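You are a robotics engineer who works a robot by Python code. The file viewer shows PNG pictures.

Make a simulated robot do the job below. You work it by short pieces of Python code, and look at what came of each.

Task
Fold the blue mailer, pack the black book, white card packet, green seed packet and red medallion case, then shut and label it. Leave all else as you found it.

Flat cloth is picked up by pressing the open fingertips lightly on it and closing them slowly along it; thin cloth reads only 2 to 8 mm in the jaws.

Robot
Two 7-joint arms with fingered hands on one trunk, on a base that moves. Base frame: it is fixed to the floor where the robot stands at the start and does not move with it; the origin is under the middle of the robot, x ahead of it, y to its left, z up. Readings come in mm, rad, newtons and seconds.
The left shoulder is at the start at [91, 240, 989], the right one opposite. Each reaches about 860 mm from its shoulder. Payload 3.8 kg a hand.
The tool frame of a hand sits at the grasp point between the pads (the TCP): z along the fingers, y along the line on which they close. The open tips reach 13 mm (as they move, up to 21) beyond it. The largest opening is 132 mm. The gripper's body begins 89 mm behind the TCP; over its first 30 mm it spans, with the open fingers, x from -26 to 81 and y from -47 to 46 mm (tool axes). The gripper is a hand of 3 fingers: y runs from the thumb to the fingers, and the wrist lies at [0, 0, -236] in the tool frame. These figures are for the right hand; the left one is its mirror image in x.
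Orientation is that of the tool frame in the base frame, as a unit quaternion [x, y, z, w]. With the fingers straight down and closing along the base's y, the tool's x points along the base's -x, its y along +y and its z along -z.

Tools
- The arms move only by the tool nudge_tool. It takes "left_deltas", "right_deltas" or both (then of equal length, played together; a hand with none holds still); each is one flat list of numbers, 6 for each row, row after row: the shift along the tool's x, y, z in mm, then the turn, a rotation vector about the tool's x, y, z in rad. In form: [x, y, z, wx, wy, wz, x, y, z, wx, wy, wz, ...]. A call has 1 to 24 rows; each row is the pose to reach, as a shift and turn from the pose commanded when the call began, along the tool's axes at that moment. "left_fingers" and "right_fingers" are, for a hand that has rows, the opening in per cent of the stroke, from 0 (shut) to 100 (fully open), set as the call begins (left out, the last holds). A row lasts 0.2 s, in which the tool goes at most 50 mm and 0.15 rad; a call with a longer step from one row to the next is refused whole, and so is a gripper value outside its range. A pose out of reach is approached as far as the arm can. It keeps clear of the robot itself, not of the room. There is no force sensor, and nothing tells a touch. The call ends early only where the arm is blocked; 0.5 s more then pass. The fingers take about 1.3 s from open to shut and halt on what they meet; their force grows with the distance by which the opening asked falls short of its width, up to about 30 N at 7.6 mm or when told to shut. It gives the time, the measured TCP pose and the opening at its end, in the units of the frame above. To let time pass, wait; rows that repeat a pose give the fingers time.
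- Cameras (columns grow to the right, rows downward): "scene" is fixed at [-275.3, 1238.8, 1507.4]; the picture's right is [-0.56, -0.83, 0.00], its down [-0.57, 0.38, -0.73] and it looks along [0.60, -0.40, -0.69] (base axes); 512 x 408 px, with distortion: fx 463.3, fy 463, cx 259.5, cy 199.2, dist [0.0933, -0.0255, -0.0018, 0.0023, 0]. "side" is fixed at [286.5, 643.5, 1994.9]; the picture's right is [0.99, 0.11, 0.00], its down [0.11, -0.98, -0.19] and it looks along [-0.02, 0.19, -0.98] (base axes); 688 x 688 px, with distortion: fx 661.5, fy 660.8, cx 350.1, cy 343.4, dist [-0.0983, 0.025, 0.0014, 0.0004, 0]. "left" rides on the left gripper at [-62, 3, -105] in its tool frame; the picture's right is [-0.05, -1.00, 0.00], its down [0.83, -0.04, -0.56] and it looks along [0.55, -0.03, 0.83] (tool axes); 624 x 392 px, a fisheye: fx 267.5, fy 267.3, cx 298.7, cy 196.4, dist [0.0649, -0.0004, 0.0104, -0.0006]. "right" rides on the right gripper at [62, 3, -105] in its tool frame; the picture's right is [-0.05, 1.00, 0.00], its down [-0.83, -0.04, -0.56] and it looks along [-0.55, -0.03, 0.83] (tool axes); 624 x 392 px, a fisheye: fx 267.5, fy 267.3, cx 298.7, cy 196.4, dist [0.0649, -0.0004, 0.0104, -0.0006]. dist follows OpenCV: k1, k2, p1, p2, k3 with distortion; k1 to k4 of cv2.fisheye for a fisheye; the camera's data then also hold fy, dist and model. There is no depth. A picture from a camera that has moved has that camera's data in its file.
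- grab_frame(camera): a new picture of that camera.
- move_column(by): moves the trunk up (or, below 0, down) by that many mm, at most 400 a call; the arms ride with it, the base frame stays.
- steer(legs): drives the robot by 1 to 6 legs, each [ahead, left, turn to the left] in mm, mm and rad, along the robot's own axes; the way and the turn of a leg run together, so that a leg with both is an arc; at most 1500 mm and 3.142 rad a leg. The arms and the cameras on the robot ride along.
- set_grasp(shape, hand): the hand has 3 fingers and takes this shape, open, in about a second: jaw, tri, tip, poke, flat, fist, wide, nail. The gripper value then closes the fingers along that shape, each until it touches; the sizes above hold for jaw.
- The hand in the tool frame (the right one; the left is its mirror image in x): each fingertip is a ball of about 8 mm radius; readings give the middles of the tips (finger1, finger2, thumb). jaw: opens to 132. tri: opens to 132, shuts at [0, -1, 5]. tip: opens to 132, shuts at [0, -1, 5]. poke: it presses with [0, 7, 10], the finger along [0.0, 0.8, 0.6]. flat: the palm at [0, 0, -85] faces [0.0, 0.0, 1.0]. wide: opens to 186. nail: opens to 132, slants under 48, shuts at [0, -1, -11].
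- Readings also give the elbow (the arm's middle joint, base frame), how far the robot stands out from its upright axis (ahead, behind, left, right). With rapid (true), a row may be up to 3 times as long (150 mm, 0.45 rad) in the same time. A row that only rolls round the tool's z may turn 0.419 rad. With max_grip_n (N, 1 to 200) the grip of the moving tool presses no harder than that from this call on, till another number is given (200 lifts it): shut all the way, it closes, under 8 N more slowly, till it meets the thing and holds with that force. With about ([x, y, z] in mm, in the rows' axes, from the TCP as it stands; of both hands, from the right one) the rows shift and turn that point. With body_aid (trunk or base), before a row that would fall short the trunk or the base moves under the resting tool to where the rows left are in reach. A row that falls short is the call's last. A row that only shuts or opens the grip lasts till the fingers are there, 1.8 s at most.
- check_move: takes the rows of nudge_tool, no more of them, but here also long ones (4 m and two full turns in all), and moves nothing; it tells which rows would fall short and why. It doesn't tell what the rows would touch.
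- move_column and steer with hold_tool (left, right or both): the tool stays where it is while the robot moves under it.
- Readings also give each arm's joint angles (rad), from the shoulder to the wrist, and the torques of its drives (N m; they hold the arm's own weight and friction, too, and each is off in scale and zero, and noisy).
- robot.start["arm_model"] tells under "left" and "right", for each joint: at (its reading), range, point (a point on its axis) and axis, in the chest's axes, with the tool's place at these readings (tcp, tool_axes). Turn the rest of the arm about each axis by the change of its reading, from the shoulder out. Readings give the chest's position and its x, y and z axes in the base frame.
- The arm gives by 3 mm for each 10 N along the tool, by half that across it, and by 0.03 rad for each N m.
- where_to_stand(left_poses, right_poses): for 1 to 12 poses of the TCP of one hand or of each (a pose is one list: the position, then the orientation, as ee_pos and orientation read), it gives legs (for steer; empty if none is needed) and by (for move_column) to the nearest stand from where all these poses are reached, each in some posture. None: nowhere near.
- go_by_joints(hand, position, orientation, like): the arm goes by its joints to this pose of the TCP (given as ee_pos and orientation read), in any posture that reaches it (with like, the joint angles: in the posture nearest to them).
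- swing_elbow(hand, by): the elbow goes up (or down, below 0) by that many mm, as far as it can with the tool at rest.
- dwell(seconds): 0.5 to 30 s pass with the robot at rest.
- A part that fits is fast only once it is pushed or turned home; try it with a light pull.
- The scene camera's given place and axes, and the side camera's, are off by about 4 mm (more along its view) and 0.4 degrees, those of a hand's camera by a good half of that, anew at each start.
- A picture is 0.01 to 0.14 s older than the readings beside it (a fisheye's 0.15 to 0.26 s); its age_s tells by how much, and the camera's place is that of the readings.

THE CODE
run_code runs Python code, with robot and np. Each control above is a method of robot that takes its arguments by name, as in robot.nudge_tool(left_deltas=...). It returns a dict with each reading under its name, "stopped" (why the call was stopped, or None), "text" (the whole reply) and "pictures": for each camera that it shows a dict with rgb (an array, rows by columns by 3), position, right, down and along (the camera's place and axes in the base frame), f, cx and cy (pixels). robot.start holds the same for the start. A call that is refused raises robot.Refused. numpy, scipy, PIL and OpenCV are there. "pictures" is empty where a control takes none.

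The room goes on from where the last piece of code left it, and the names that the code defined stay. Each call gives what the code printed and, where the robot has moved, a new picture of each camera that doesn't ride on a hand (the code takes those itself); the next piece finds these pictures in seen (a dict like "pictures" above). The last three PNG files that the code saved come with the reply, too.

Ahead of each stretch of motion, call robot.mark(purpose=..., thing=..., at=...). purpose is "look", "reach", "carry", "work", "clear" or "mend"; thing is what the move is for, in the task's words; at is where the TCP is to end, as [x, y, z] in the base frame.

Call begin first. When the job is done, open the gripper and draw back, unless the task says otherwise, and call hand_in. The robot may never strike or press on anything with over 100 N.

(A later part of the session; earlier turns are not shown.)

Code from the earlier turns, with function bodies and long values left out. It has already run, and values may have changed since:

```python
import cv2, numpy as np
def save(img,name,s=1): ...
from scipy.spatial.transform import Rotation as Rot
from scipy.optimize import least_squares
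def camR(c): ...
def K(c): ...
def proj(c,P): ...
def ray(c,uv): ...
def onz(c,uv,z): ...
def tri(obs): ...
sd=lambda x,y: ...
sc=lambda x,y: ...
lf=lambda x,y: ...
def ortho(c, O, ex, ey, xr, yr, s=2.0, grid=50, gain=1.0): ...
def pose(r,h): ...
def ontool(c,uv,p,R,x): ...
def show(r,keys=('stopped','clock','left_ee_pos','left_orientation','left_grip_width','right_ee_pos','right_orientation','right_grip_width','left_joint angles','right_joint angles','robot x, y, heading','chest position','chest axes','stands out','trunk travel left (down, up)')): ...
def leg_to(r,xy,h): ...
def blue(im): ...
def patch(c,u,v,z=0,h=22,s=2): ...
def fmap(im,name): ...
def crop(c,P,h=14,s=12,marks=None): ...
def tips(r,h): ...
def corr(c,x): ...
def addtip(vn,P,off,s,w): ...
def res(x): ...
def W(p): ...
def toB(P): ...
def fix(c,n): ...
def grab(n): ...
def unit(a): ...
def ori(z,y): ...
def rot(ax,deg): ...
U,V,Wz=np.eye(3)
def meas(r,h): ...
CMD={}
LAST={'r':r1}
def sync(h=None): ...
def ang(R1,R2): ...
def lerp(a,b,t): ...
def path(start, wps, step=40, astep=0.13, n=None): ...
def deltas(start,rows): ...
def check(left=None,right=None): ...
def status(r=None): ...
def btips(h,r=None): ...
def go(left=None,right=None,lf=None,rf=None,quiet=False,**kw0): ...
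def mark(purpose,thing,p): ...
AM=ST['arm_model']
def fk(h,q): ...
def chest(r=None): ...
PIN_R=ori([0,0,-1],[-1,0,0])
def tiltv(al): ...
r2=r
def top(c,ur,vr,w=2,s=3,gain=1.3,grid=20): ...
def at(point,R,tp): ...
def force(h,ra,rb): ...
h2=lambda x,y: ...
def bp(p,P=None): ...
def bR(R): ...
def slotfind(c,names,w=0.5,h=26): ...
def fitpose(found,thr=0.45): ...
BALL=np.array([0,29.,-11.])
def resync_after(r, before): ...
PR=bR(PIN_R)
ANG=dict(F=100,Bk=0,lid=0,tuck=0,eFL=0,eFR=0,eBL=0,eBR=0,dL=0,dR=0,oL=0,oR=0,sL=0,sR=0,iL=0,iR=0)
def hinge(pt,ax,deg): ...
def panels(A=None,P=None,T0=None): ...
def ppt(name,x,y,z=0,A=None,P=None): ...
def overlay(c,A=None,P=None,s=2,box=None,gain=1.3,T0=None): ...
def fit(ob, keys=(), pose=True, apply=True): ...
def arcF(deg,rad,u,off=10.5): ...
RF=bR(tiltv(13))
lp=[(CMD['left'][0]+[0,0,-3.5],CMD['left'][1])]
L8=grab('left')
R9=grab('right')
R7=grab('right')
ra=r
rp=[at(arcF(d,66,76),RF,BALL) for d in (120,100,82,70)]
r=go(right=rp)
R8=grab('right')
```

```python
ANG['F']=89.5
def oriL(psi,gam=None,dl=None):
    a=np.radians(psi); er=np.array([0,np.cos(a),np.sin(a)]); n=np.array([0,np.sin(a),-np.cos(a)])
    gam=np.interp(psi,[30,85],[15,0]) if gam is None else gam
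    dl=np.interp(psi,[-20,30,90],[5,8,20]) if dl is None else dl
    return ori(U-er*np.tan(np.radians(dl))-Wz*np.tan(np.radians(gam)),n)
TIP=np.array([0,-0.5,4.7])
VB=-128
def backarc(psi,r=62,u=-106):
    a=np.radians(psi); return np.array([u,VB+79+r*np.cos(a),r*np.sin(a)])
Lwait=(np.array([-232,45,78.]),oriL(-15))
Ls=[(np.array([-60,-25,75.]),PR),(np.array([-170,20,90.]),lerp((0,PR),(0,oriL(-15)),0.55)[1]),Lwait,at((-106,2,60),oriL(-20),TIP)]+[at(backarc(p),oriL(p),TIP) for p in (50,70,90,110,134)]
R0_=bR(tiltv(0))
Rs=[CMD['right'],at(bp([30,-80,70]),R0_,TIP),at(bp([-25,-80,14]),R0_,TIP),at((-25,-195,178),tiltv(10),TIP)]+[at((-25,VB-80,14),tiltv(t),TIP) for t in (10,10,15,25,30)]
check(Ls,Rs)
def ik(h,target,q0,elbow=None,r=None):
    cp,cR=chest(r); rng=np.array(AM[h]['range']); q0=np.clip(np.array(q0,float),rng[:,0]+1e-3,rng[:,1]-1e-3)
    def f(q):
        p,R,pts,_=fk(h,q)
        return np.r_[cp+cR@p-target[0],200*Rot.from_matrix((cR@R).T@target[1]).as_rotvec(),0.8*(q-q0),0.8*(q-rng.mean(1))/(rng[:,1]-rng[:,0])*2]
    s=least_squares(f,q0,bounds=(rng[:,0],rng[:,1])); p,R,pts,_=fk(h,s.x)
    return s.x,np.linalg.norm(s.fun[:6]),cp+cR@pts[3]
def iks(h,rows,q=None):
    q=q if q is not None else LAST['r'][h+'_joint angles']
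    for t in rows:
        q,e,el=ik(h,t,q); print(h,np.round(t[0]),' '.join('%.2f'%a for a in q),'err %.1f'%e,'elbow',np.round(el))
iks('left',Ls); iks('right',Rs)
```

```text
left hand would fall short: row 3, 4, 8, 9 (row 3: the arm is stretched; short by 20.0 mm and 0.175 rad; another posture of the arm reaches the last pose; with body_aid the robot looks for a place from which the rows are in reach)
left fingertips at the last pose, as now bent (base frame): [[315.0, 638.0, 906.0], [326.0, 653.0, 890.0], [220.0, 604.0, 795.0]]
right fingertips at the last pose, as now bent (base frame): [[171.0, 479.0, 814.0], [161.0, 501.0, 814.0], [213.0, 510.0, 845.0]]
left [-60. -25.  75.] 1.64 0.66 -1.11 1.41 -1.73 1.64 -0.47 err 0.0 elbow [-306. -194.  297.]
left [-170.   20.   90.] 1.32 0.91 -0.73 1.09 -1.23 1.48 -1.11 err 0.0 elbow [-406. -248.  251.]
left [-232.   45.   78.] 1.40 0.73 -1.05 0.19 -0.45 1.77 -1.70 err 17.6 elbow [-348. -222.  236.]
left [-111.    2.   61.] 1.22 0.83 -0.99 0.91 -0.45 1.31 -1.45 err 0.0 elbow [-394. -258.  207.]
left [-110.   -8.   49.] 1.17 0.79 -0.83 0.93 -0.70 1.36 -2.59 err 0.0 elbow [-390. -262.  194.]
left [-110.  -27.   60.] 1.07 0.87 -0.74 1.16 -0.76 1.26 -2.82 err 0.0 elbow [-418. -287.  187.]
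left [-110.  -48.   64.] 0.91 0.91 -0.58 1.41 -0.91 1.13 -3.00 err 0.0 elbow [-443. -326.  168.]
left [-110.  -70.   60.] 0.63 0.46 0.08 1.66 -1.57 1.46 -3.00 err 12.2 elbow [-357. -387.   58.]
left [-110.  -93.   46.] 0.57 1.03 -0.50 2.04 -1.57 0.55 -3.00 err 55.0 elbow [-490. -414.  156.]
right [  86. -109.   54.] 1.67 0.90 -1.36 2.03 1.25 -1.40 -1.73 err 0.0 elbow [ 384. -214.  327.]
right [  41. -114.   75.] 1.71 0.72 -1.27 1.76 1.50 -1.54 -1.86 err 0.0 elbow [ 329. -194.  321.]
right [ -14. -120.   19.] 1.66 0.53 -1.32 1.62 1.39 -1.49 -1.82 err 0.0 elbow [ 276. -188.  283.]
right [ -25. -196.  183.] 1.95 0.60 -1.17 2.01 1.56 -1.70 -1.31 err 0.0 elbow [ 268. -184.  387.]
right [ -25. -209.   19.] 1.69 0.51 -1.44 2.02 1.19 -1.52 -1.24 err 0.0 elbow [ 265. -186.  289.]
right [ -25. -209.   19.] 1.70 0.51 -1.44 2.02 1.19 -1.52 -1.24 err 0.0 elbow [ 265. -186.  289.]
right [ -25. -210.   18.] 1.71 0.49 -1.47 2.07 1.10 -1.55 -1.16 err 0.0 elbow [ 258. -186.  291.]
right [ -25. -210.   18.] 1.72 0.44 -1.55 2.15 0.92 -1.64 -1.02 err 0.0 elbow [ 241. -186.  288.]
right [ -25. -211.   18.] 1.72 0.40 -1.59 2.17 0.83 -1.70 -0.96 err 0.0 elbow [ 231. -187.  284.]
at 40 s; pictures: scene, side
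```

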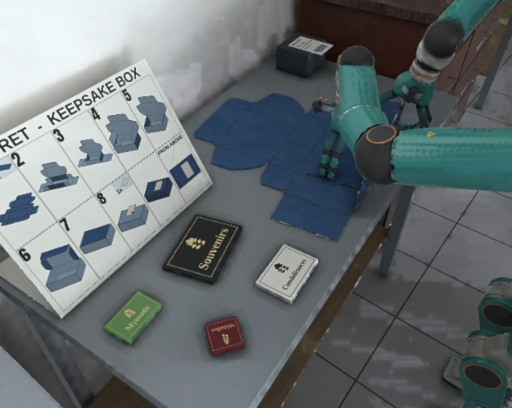

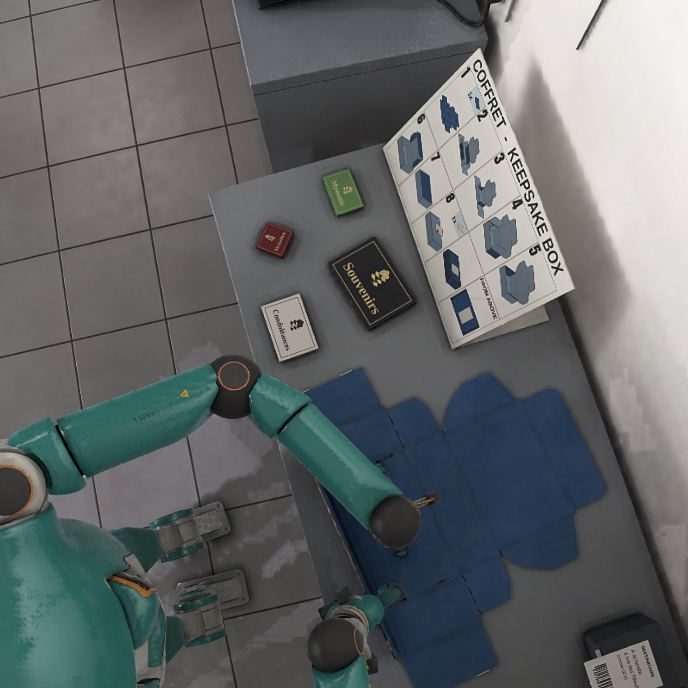

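```python
def oriL(psi,gam=None,dl=None):
    a=np.radians(psi); er=np.array([0,np.cos(a),np.sin(a)]); n=np.array([0,np.sin(a),-np.cos(a)])
    gam=np.interp(psi,[30,85],[15,0]) if gam is None else gam
    dl=np.interp(psi,[-20,30,80],[6,14,28]) if dl is None else dl
    return ori(U-er*np.tan(np.radians(dl))-Wz*np.tan(np.radians(gam)),-n)
Lwait=(np.array([-238,35,88.]),oriL(-10,gam=45,dl=0))
def Lmid(t):
    yaw=rot(Wz,2+178*t)@PIN_R; return rot(V,-45*t)@yaw
lp_out=path(CMD['left'],[(CMD['left'][0]+[0,4,25],PR),((-70,5,85),Lmid(0.1)),((-130,20,125),Lmid(0.35)),((-200,25,125),Lmid(0.65)),((-232,32,100),Lmid(0.9)),Lwait],step=42,astep=0.145)
print(len(lp_out))
Ls=lp_out[2::3]+[Lwait,at((-210,2,58),oriL(-20),TIP),at((-106,2,60),oriL(-20),TIP)]+[at(backarc(p),oriL(p),TIP) for p in (50,70,90,110,134)]
check(Ls); iks('left',Ls)
```

```text
25
left hand would fall short: row 8, 9, 10, 11, 12 (row 8: joint 7 at its end (1 is at the shoulder); short by 2.0 mm and 1.1 rad; another posture of the arm reaches the last pose; with body_aid the robot looks for a place from which the rows are in reach)
left fingertips at the last pose, as now bent (base frame): [[226.0, 611.0, 787.0], [216.0, 595.0, 803.0], [319.0, 646.0, 898.0]]
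left [-71.   5.  86.] 1.63 0.68 -1.06 1.30 -1.70 1.60 -0.28 err 0.0 elbow [-311. -195.  298.]
left [-103.   13.  107.] 1.63 0.79 -1.05 1.30 -1.57 1.55 0.03 err 0.0 elbow [-345. -204.  312.]
left [-135.   20.  125.] 1.62 0.91 -1.04 1.31 -1.45 1.49 0.35 err 0.0 elbow [-378. -218.  322.]
left [-165.   23.  125.] 1.58 0.98 -1.04 1.26 -1.32 1.45 0.62 err 0.0 elbow [-402. -231.  322.]
left [-196.   25.  125.] 1.53 1.07 -1.03 1.25 -1.21 1.39 0.90 err 0.0 elbow [-427. -249.  321.]
left [-215.   28.  113.] 1.49 1.08 -1.04 1.15 -1.08 1.37 1.16 err 0.0 elbow [-433. -254.  313.]
left [-232.   32.  100.] 1.44 1.10 -1.05 1.07 -0.96 1.34 1.43 err 0.0 elbow [-440. -261.  303.]
left [-236.   34.   91.] 1.44 1.08 -1.09 1.00 -0.87 1.34 1.76 err 0.0 elbow [-437. -259.  298.]
left [-238.   35.   88.] 1.43 1.08 -1.11 0.98 -0.83 1.33 1.87 err 0.0 elbow [-437. -260.  296.]
left [-214.    3.   60.] 1.25 0.81 -0.91 0.50 -0.52 1.69 1.57 err 0.0 elbow [-386. -251.  212.]
left [-110.    3.   62.] 1.21 0.80 -0.94 0.87 -0.50 1.35 1.70 err 0.0 elbow [-387. -257.  203.]
left [-110.   -9.   50.] 1.26 0.78 -0.90 0.87 -0.75 1.44 0.56 err 0.0 elbow [-377. -246.  211.]
left [-110.  -28.   61.] 1.18 0.91 -0.87 1.18 -0.80 1.26 0.39 err 0.0 elbow [-419. -271.  217.]
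left [-110.  -49.   64.] 1.05 1.04 -0.81 1.50 -0.87 1.00 0.20 err 0.0 elbow [-460. -310.  216.]
left [-110.  -71.   60.] 0.87 1.13 -0.74 1.74 -0.95 0.74 -0.04 err 0.0 elbow [-488. -352.  210.]
left [-110.  -94.   46.] 0.62 1.10 -0.61 1.89 -1.03 0.51 -0.45 err 0.0 elbow [-499. -404.  177.]
at 40 s; pictures: scene, side
```

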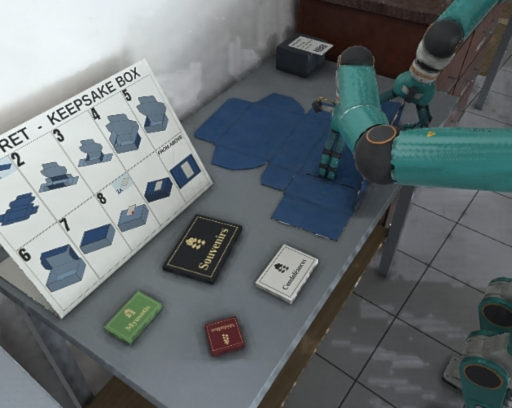

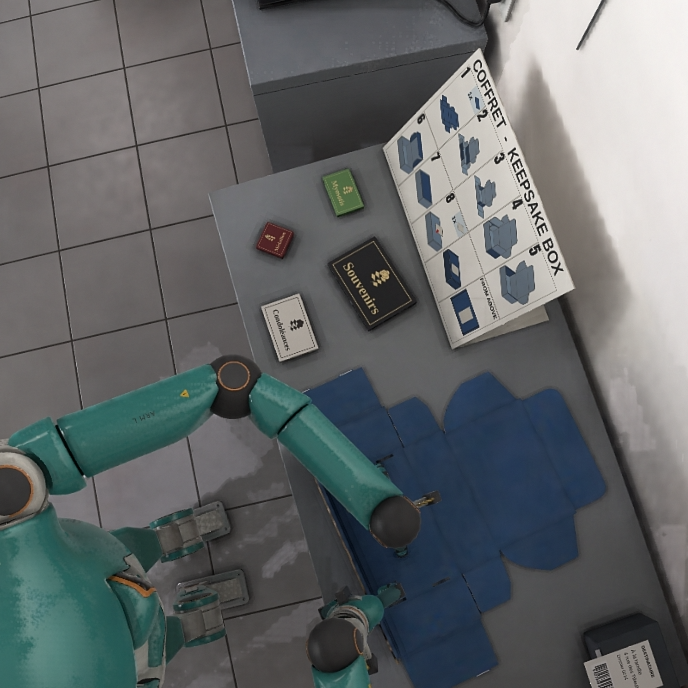

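```python
def deltas(start,rows):
    p0,R0=start; out=[]; prev=np.zeros(3)
    for p,R in rows:
        rv=Rot.from_matrix(R0.T@R).as_rotvec(); n=np.linalg.norm(rv)
        if n>1e-6:
            alt=rv*(1-2*np.pi/n)
            if np.linalg.norm(alt-prev)<np.linalg.norm(rv-prev): rv=alt
        prev=rv; out+=list(R0.T@(p-p0))+list(rv)
    return [float(x) for x in out]
def shift(h,d): CMD[h]=(CMD[h][0]+np.array(d,float),CMD[h][1])
shift('left',(-1.8,1.8,2.5)); shift('right',(1.2,1.0,-1.4))
mark('reach','blue mailer',at(bp([-25,-80,14]),R0_,TIP)[0])
r=robot.set_grasp(shape='jaw',hand='right'); LAST['r']=r
lp_out=path(CMD['left'],[(CMD['left'][0]+[0,4,25],PR),((-70,5,85),Lmid(0.1)),((-130,20,125),Lmid(0.35)),((-200,25,125),Lmid(0.65)),((-232,32,100),Lmid(0.9)),Lwait],step=42,astep=0.14)
n=len(lp_out)
rp=[CMD['right']]*7; rp+=path(CMD['right'],[at(bp([30,-80,45]),R0_,TIP),at(bp([-25,-80.2,36]),R0_,TIP)],n=n-7-4); rp+=path(rp[-1],[at(bp([-25,-80.2,15]),R0_,TIP)],n=4)
r=go(lp_out,rp,lf=38,rf=45)
print(r['left_fingertips'],r['right_fingertips'])
R10=grab('right'); L10=grab('left'); save(overlay(R10),'a.png'); save(overlay(L10),'b.png')
```

```text
left p [-236.6   34.6   83.6] err [ 1.4 -0.4 -4.4] aerr [-0.4 -0.1 -0.3] g 50.5 q 1.23 0.92 -0.54 0.96 -1.28 1.55 1.98 elb [-420. -264.  236.]
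right p [ -13.4 -118.1   21.3] err [0.6 2.2 1.6] aerr [ 0.1 -0.2  0.1] g 58.4 q 1.74 0.55 -1.41 1.62 1.46 -1.42 -1.81 elb [ 274. -184.  302.]
[[-12.2, 32.8, 4.4], [12.0, 33.5, 4.6], [-0.3, -34.5, 4.1]] [[12.5, 37.2, 5.1], [-12.2, 36.9, 4.9], [0.1, -37.8, 4.5]]
at 47 s; pictures: scene, side, a.png, b.png
```

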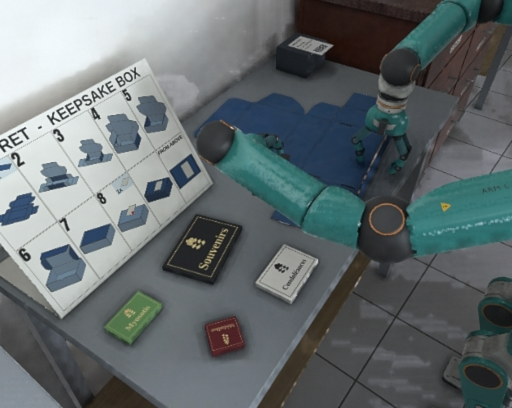

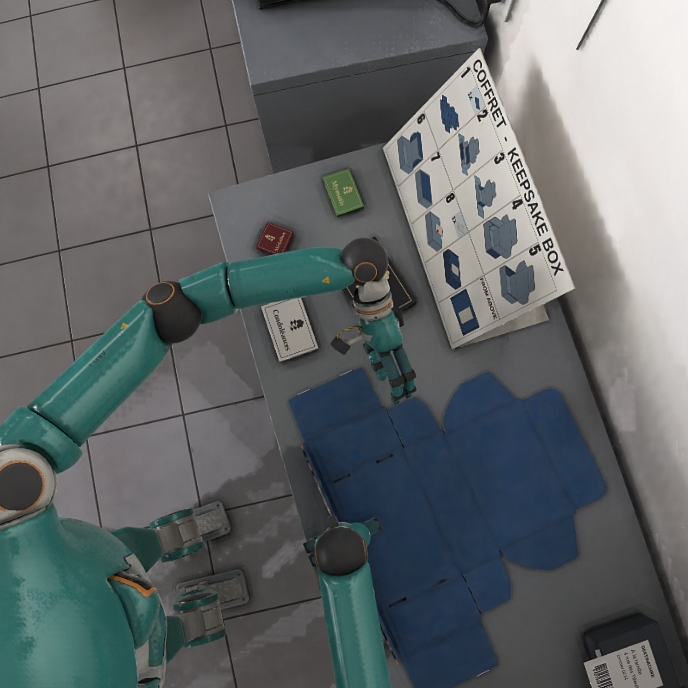

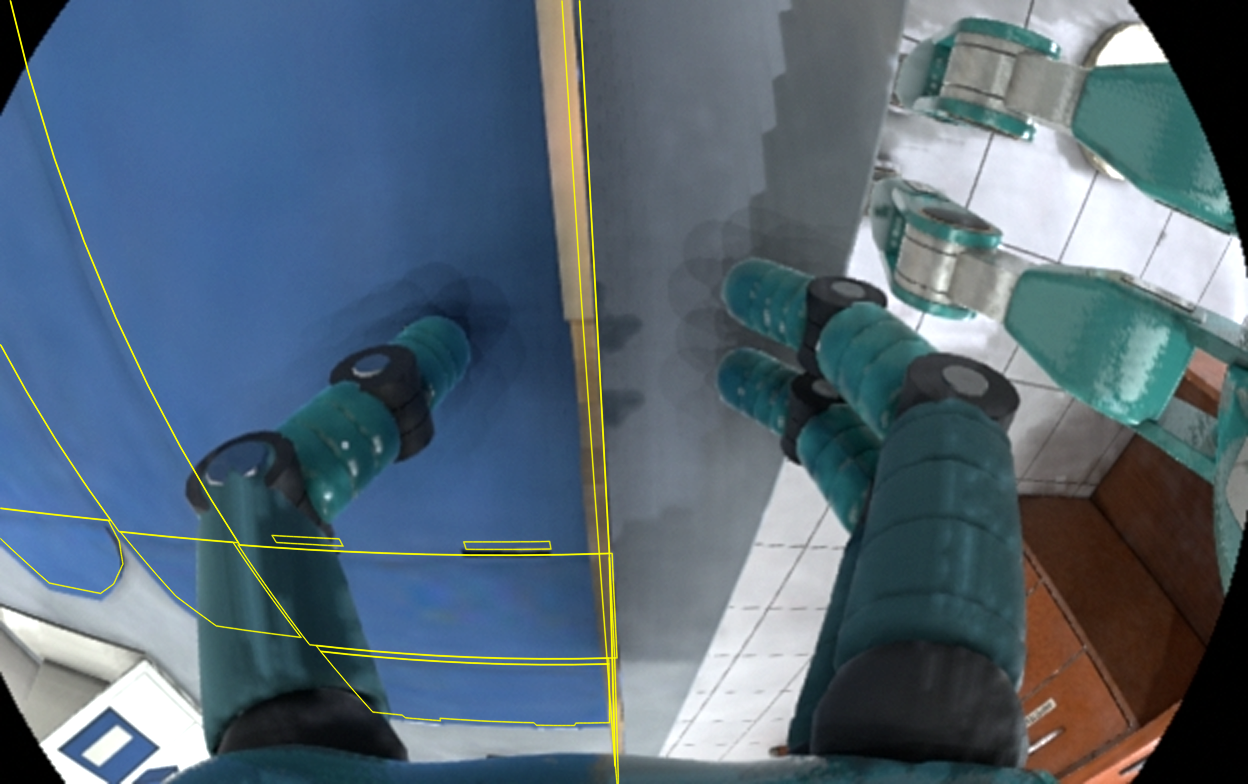

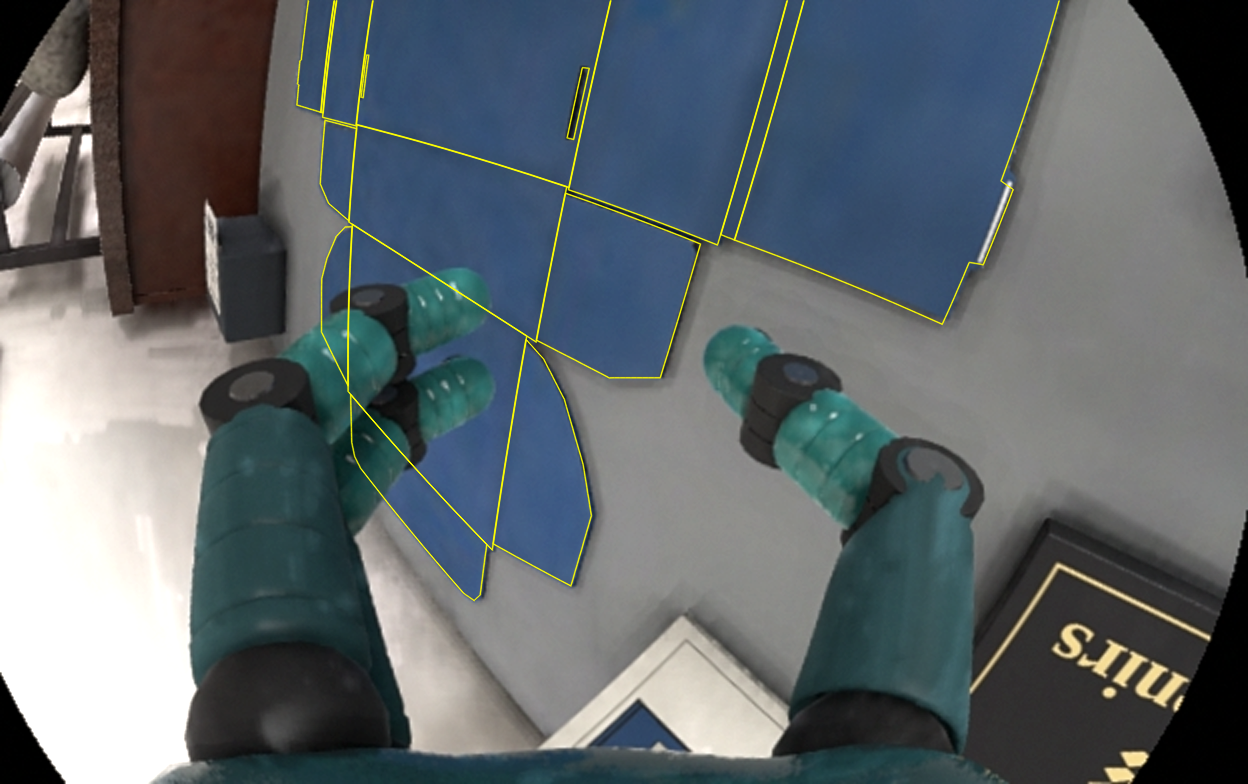

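```python
sync('left'); shift('right',(0.5,1.2,1.0))
mark('work','blue mailer',at((-25,-200,178),tiltv(10),TIP)[0])
r=go(right=[at(bp([-25,-80.2,15]),R0_,TIP)],rf=0,max_grip_n=15,quiet=True); print(r['right_grip_width'],r['right_fingertips'])
rp=path(CMD['right'],[at(bp([-25,-84,40]),R0_,TIP),at((-25,-200,178),tiltv(10),TIP)],n=10)
r=go(right=rp); print(r['right_fingertips'])
R11=grab('right'); L11=grab('left'); S11=grab('side'); C11=grab('scene'); save(R11['rgb'],'a.png',2); save(L11['rgb'],'b.png',2)
```

```text
45.8 [[12.4, 32.3, 4.0], [-11.7, 30.3, 4.7], [0.2, -31.5, 4.6]]
left p [-236.5   34.6   83.5] err [ 0.1 -0.  -0.1] aerr [ 0.1 -0.  -0.1] g 50.5 q 1.24 0.92 -0.53 0.97 -1.28 1.55 1.98 elb [-423. -262.  235.]
right p [ -24.8 -203.5  182.2] err [ 0.2 -2.2 -0.3] aerr [0.1 0.1 0.1] g 0.2 q 2.04 0.63 -1.25 2.04 1.62 -1.61 -1.29 elb [ 270. -186.  410.]
[[12.0, 1.0, 4.0], [-12.3, 1.4, 3.8], [0.7, -5.4, 3.5]]
at 51 s; pictures: scene, side, a.png, b.png
```

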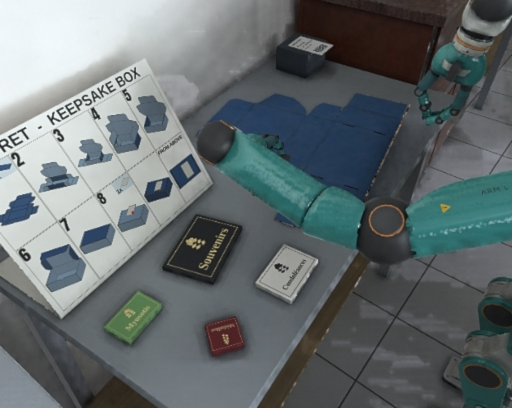

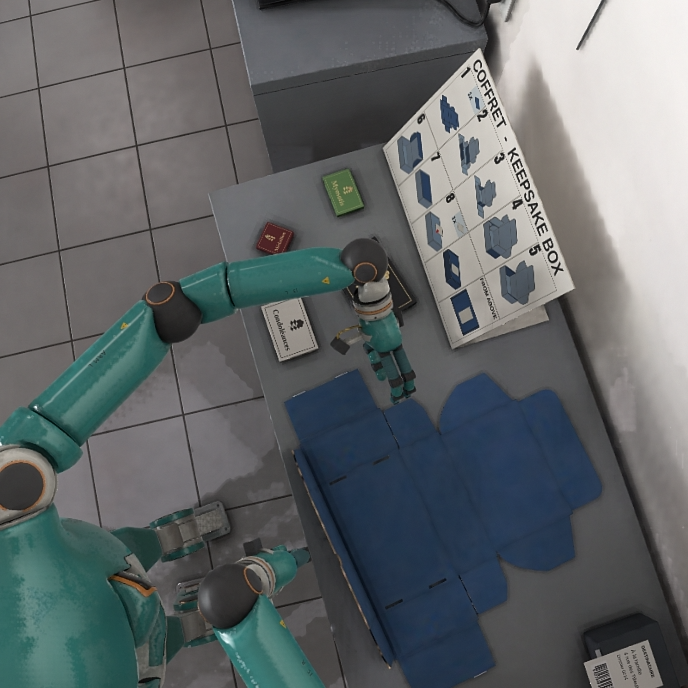

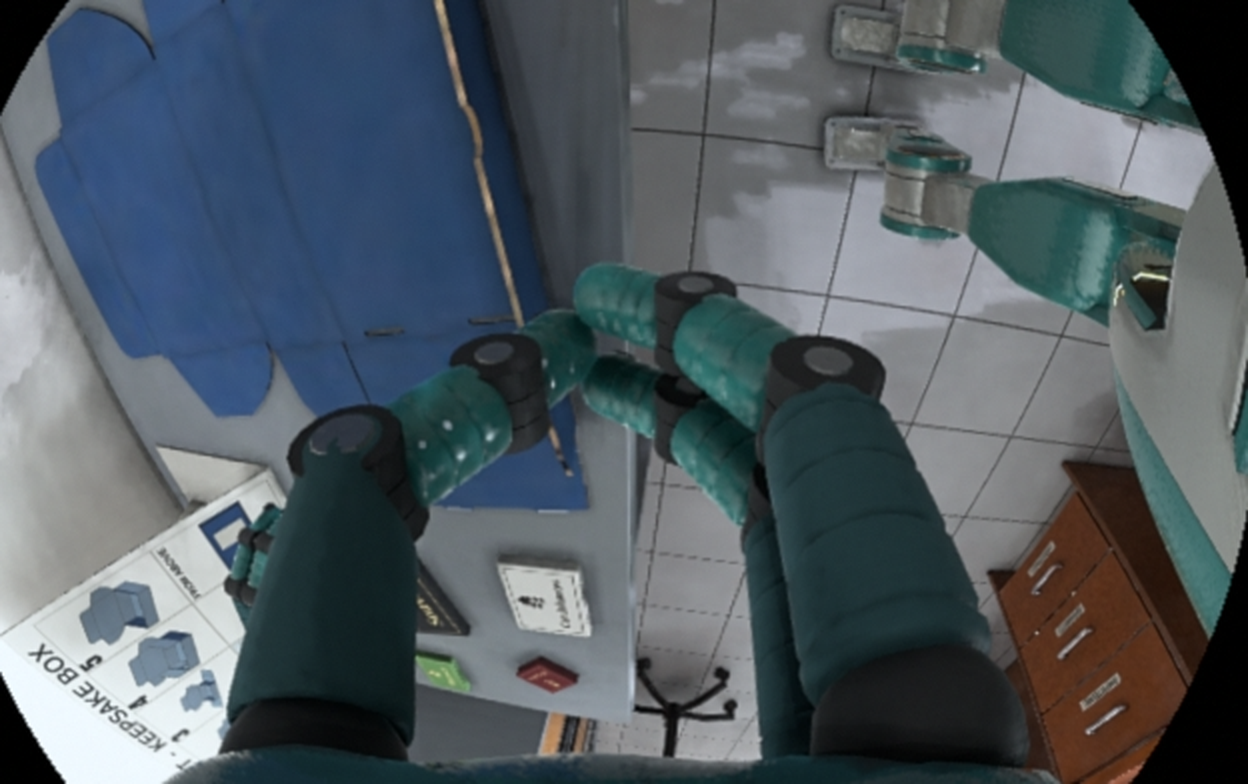

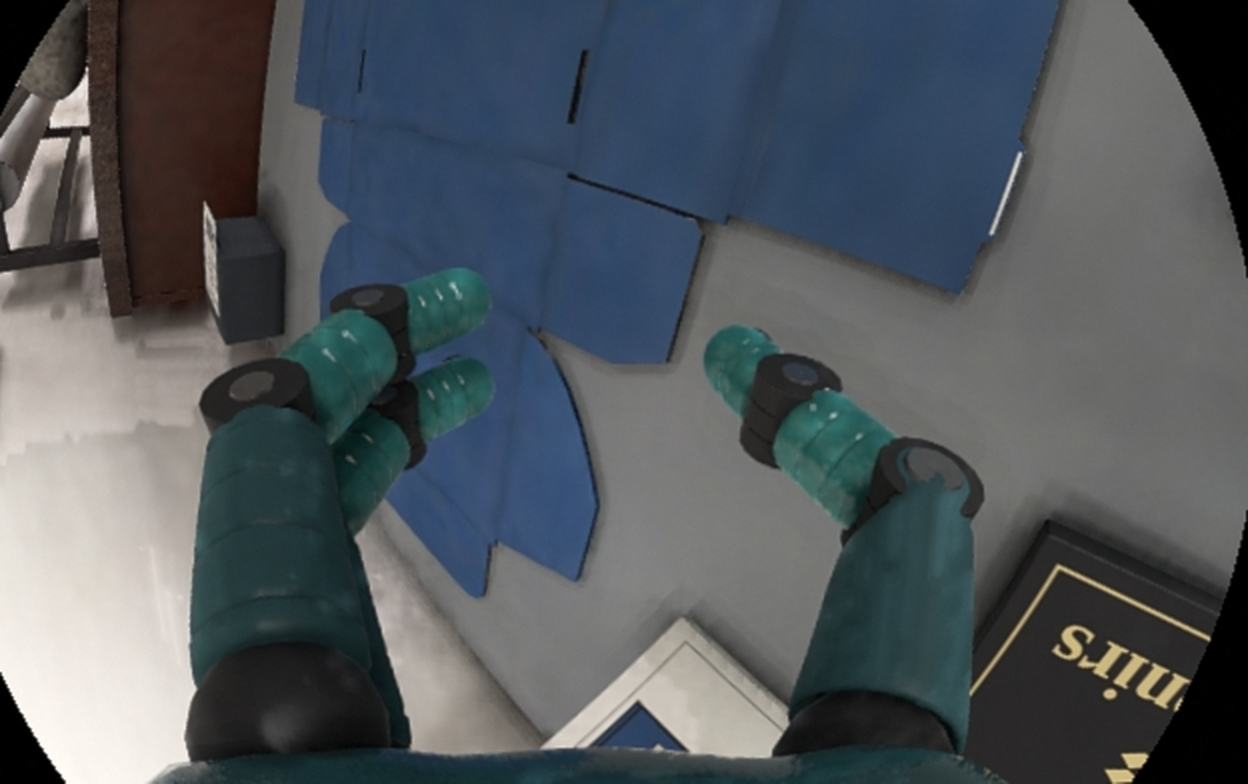

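```python
ob=[(L11,h2(586,50),'base',-116.4,25.7),(L11,h2(571,123),'base',-116.4,57.7),(L11,h2(961,293),'iL',-284,74),(L11,h2(578,581),'dL',-181,281),(L11,h2(361,71),'base',116.4,41.7),
(R11,h2(385,332),'base',-116.4,41.7),(R11,h2(586,508),'iL',-284,-74),(R11,h2(569,473),'eFL',-195,-139),(R11,h2(473,131),'F',0,-148)]
fit(ob,['F'])
save(overlay(S11,s=3,box=(260,340,640,688)),'a.png'); save(overlay(R11),'b.png')
```

```text
pose [  2.4 -42.7   7.4] {'F': 79.6} res mm [ 1.2  0.9  1.3  0.  -1.2  0.9  0.2 -0.3  3.3  0.3 -0.8 -2.   2.1 -1.  -0.6  0.2  0.4 -0.3]
at 51 s; pictures: a.png, b.png
```

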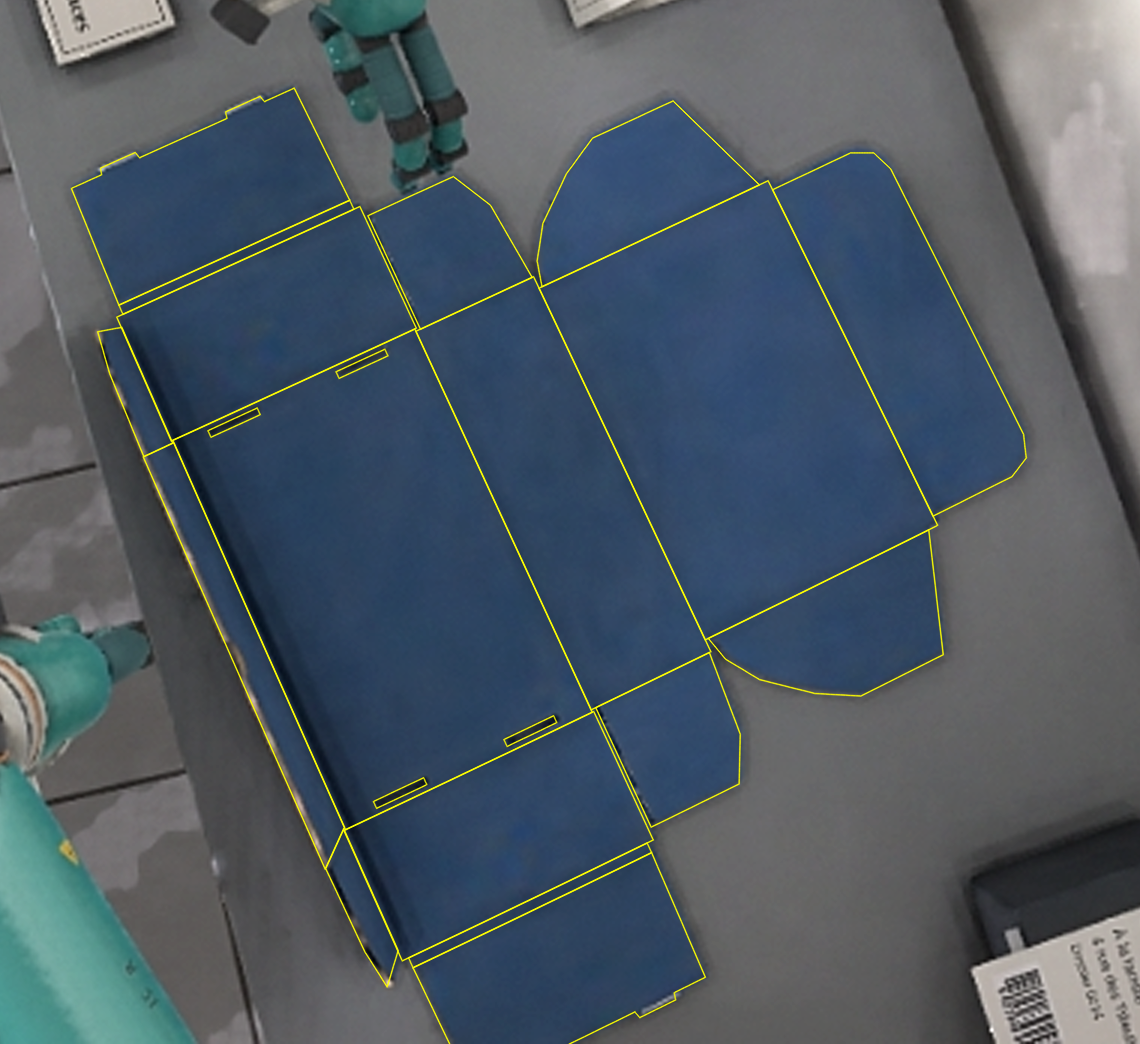

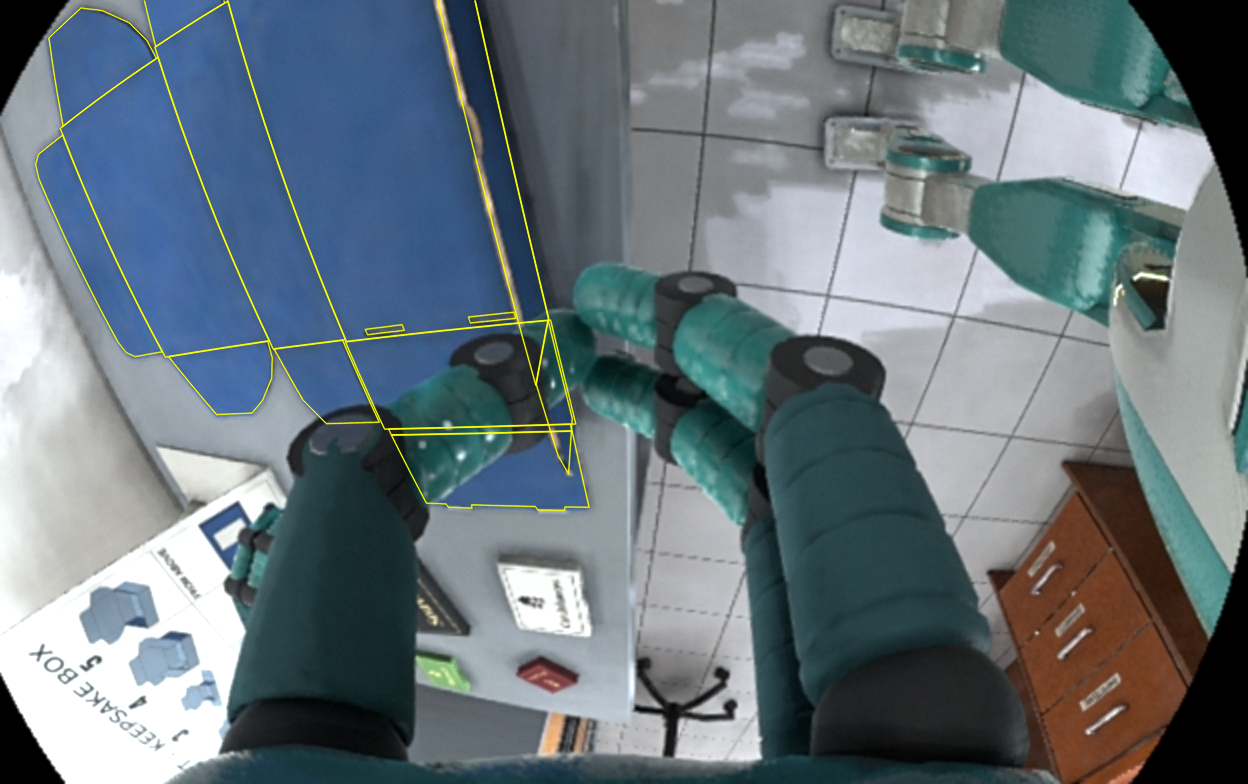

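```python
def grip(h,pct,n=None):
    kw={h+'_deltas':[0.]*6,h+'_fingers':float(pct)}
    if n: kw['max_grip_n']=n
    r=robot.nudge_tool(**kw); LAST['r']=r; print('grip',h,r['stopped'],r[h+'_grip_width'],r[h+'_fingertips'],r['clock']); return r
R0_=bR(tiltv(8))
pp=lambda rad: ppt('F',-25,-79-rad,-1.2)
shift('right',(0,-1,0))
mark('mend','blue mailer',at(pp(16),R0_,TIP)[0])
rp=path(CMD['right'],[at(pp(125),R0_,TIP)],n=4); rp+=path(rp[-1],[at(pp(30),R0_,TIP)],n=3)+[at(pp(20),R0_,TIP),at(pp(16.5),R0_,TIP)]
r=go(right=rp,rf=26)
r=grip('right',0,18); status()
R10=grab('right'); save(overlay(R10),'a.png')
```

```text
left p [-236.5   34.6   83.5] err [ 0.1  0.1 -0.1] aerr [ 0.1 -0.  -0.1] g 50.5 q 1.23 0.92 -0.54 0.97 -1.28 1.55 1.98 elb [-418. -263.  233.]
right p [ -11.  -129.2   21. ] err [0.5 0.3 0.4] aerr [ 0.  -0.2  0.1] g 32.8 q 1.75 0.59 -1.45 1.80 1.31 -1.38 -1.65 elb [ 284. -182.  312.]
grip right None 0.0 [[12.9, 7.2, 6.1], [-11.8, 7.7, 5.2], [-0.4, -6.9, 3.7]] 55.2
left p [-236.5   34.8   83.3] err [ 0.1  0.2 -0.3] aerr [ 0.1 -0.  -0.1] g 50.5 q 1.23 0.92 -0.54 0.97 -1.28 1.55 1.98 elb [-418. -263.  233.]
right p [ -11.1 -128.9   20.7] err [0.5 0.6 0.1] aerr [ 0.  -0.2  0.1] g 0.0 q 1.75 0.59 -1.45 1.80 1.31 -1.38 -1.65 elb [ 284. -182.  312.]
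at 55 s; pictures: scene, side, a.png
```

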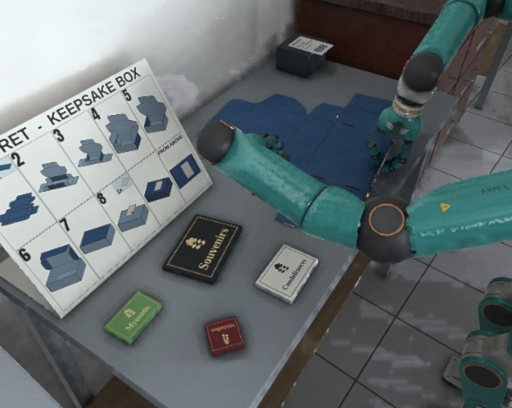

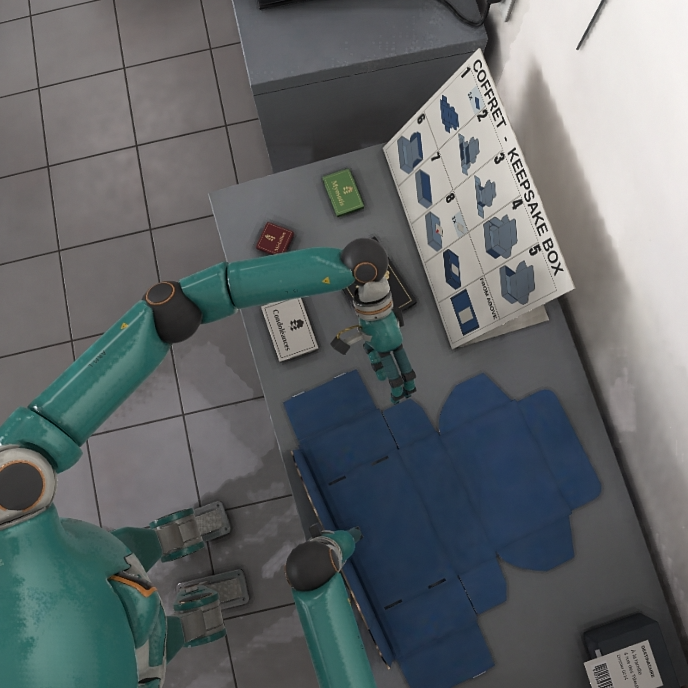

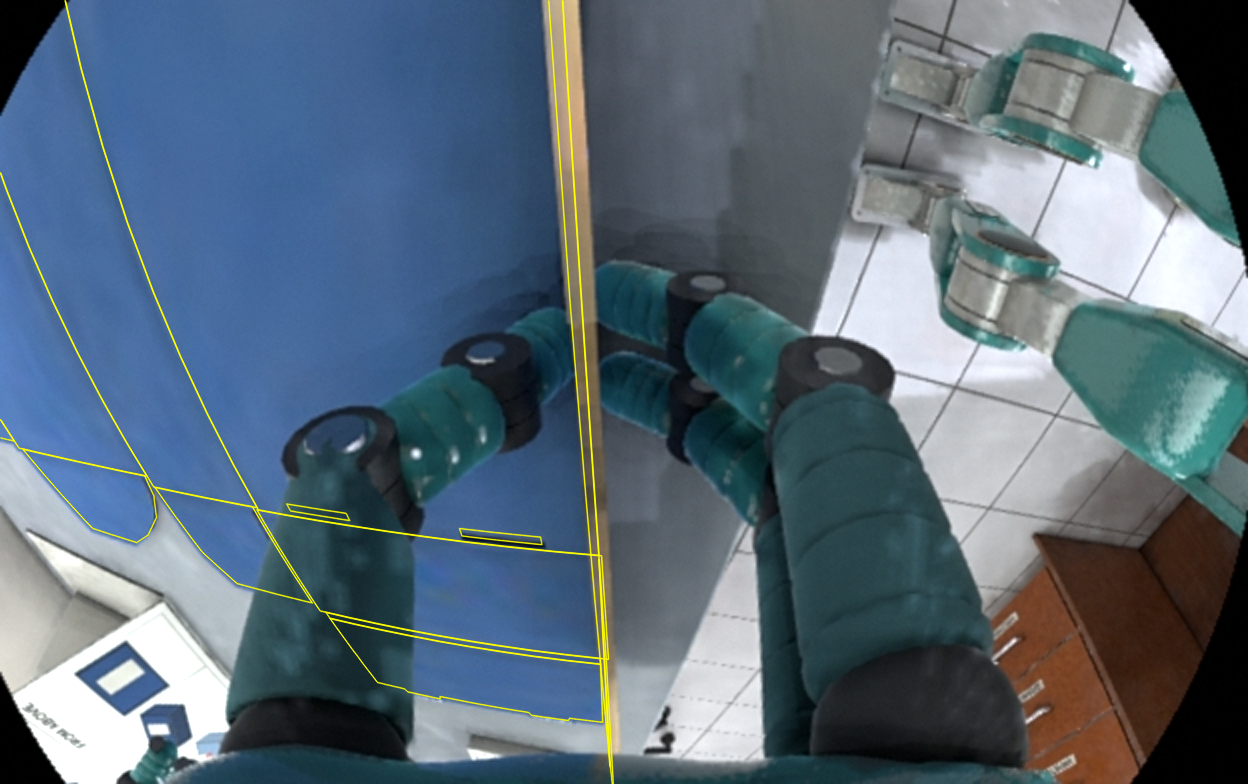

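```python
mark('work','blue mailer',at((-25,-200,178),tiltv(10),TIP)[0])
p0=CMD['right'][0]+R0_@TIP
rp=path(CMD['right'],[at(p0+[0,-2,22],R0_,TIP),at((-25,-200,178),tiltv(10),TIP)],n=11)
r=go(right=rp); print(r['right_fingertips'])
R11=grab('right'); L11=grab('left'); S11=grab('side'); C11=grab('scene'); save(R11['rgb'],'a.png',2); save(L11['rgb'],'b.png',2)
```

```text
left p [-236.7   34.6   83.4] err [-0.1  0.  -0.2] aerr [ 0.1 -0.  -0.1] g 50.5 q 1.24 0.93 -0.53 0.97 -1.28 1.55 1.99 elb [-422. -262.  235.]
right p [ -25.2 -200.8  183.9] err [-0.2  0.5  1.4] aerr [-0.1 -0.4  0.1] g 0.0 q 2.03 0.62 -1.23 2.02 1.62 -1.63 -1.29 elb [ 269. -189.  406.]
[[12.7, 6.5, 5.1], [-11.9, 6.8, 4.9], [-0.2, -8.0, 3.9]]
at 58 s; pictures: scene, side, a.png, b.png
```

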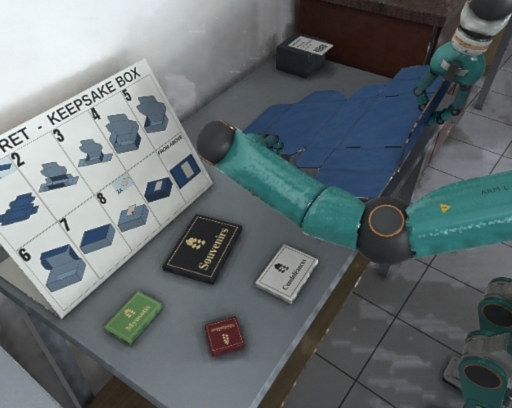

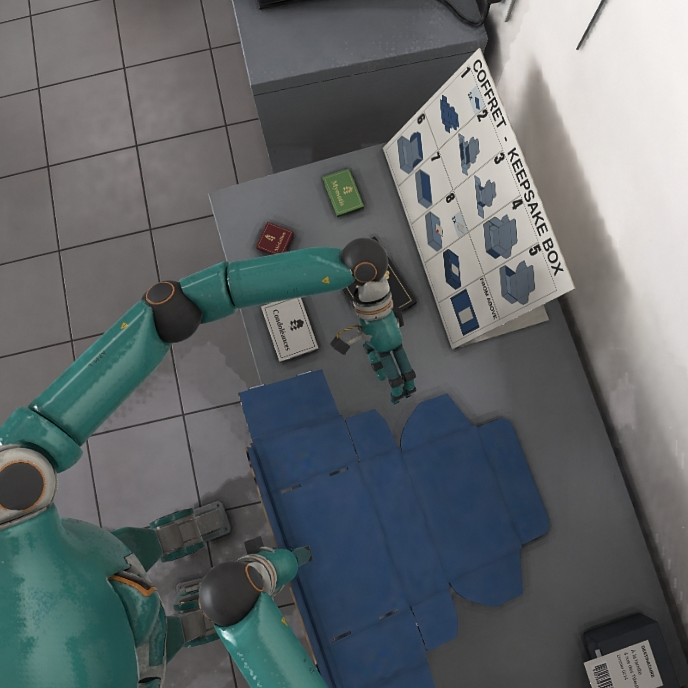

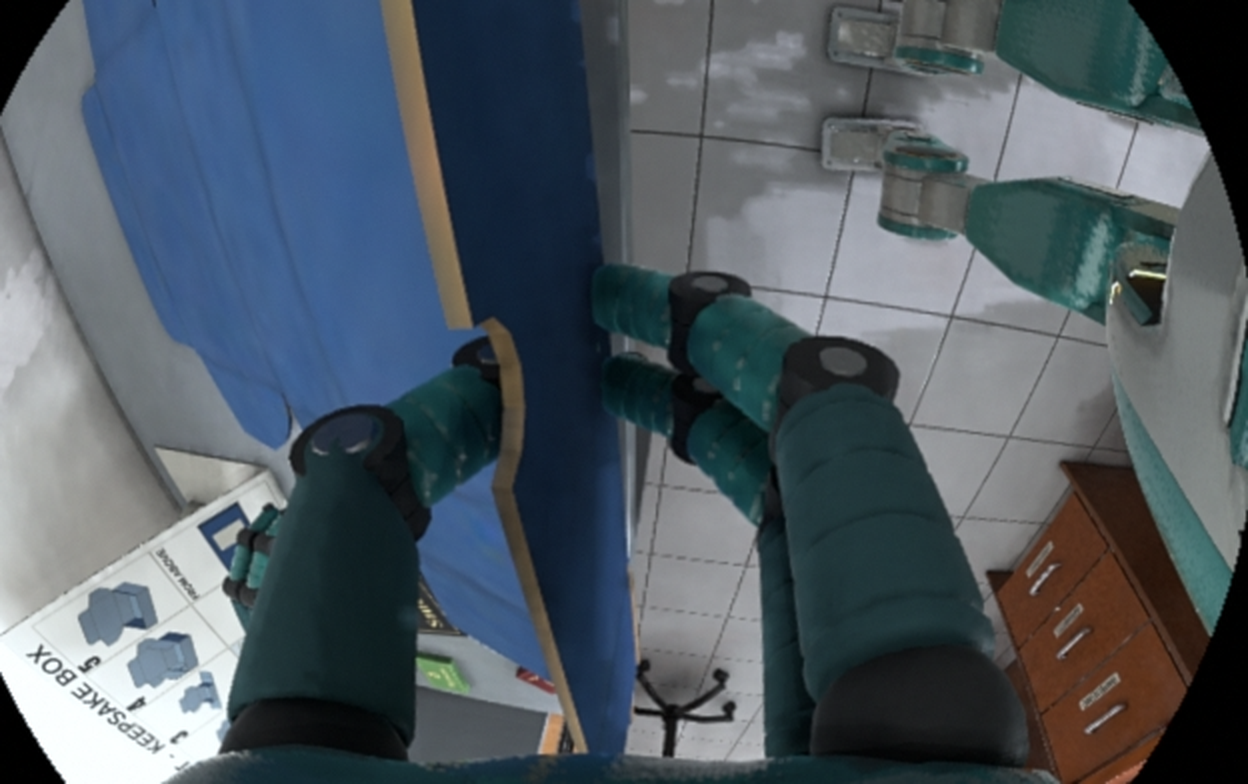

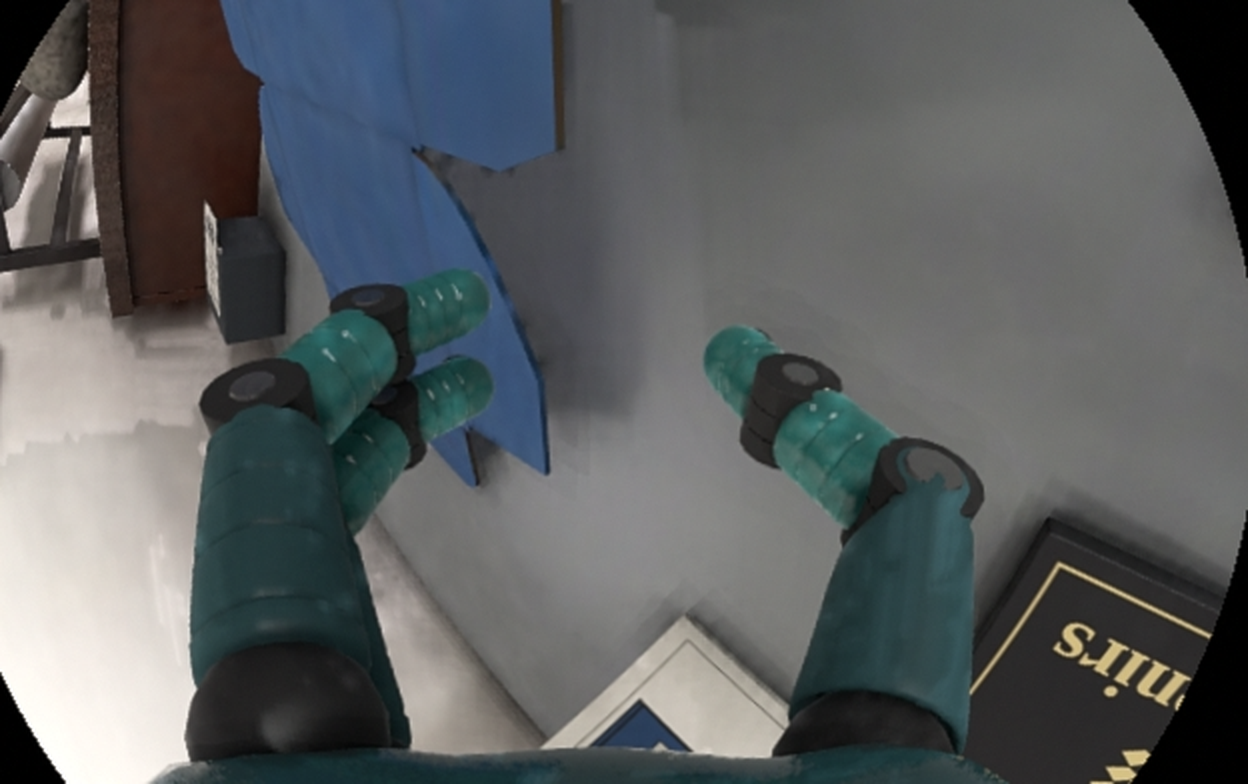

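```python
save(np.clip(S11['rgb'][350:688,220:580]*1.7,0,255).astype(np.uint8),'a.png',3)
save(np.clip(C11['rgb'][40:230,220:480]*1.6,0,255).astype(np.uint8),'b.png',4)
```

```text
at 58 s; pictures: a.png, b.png
```

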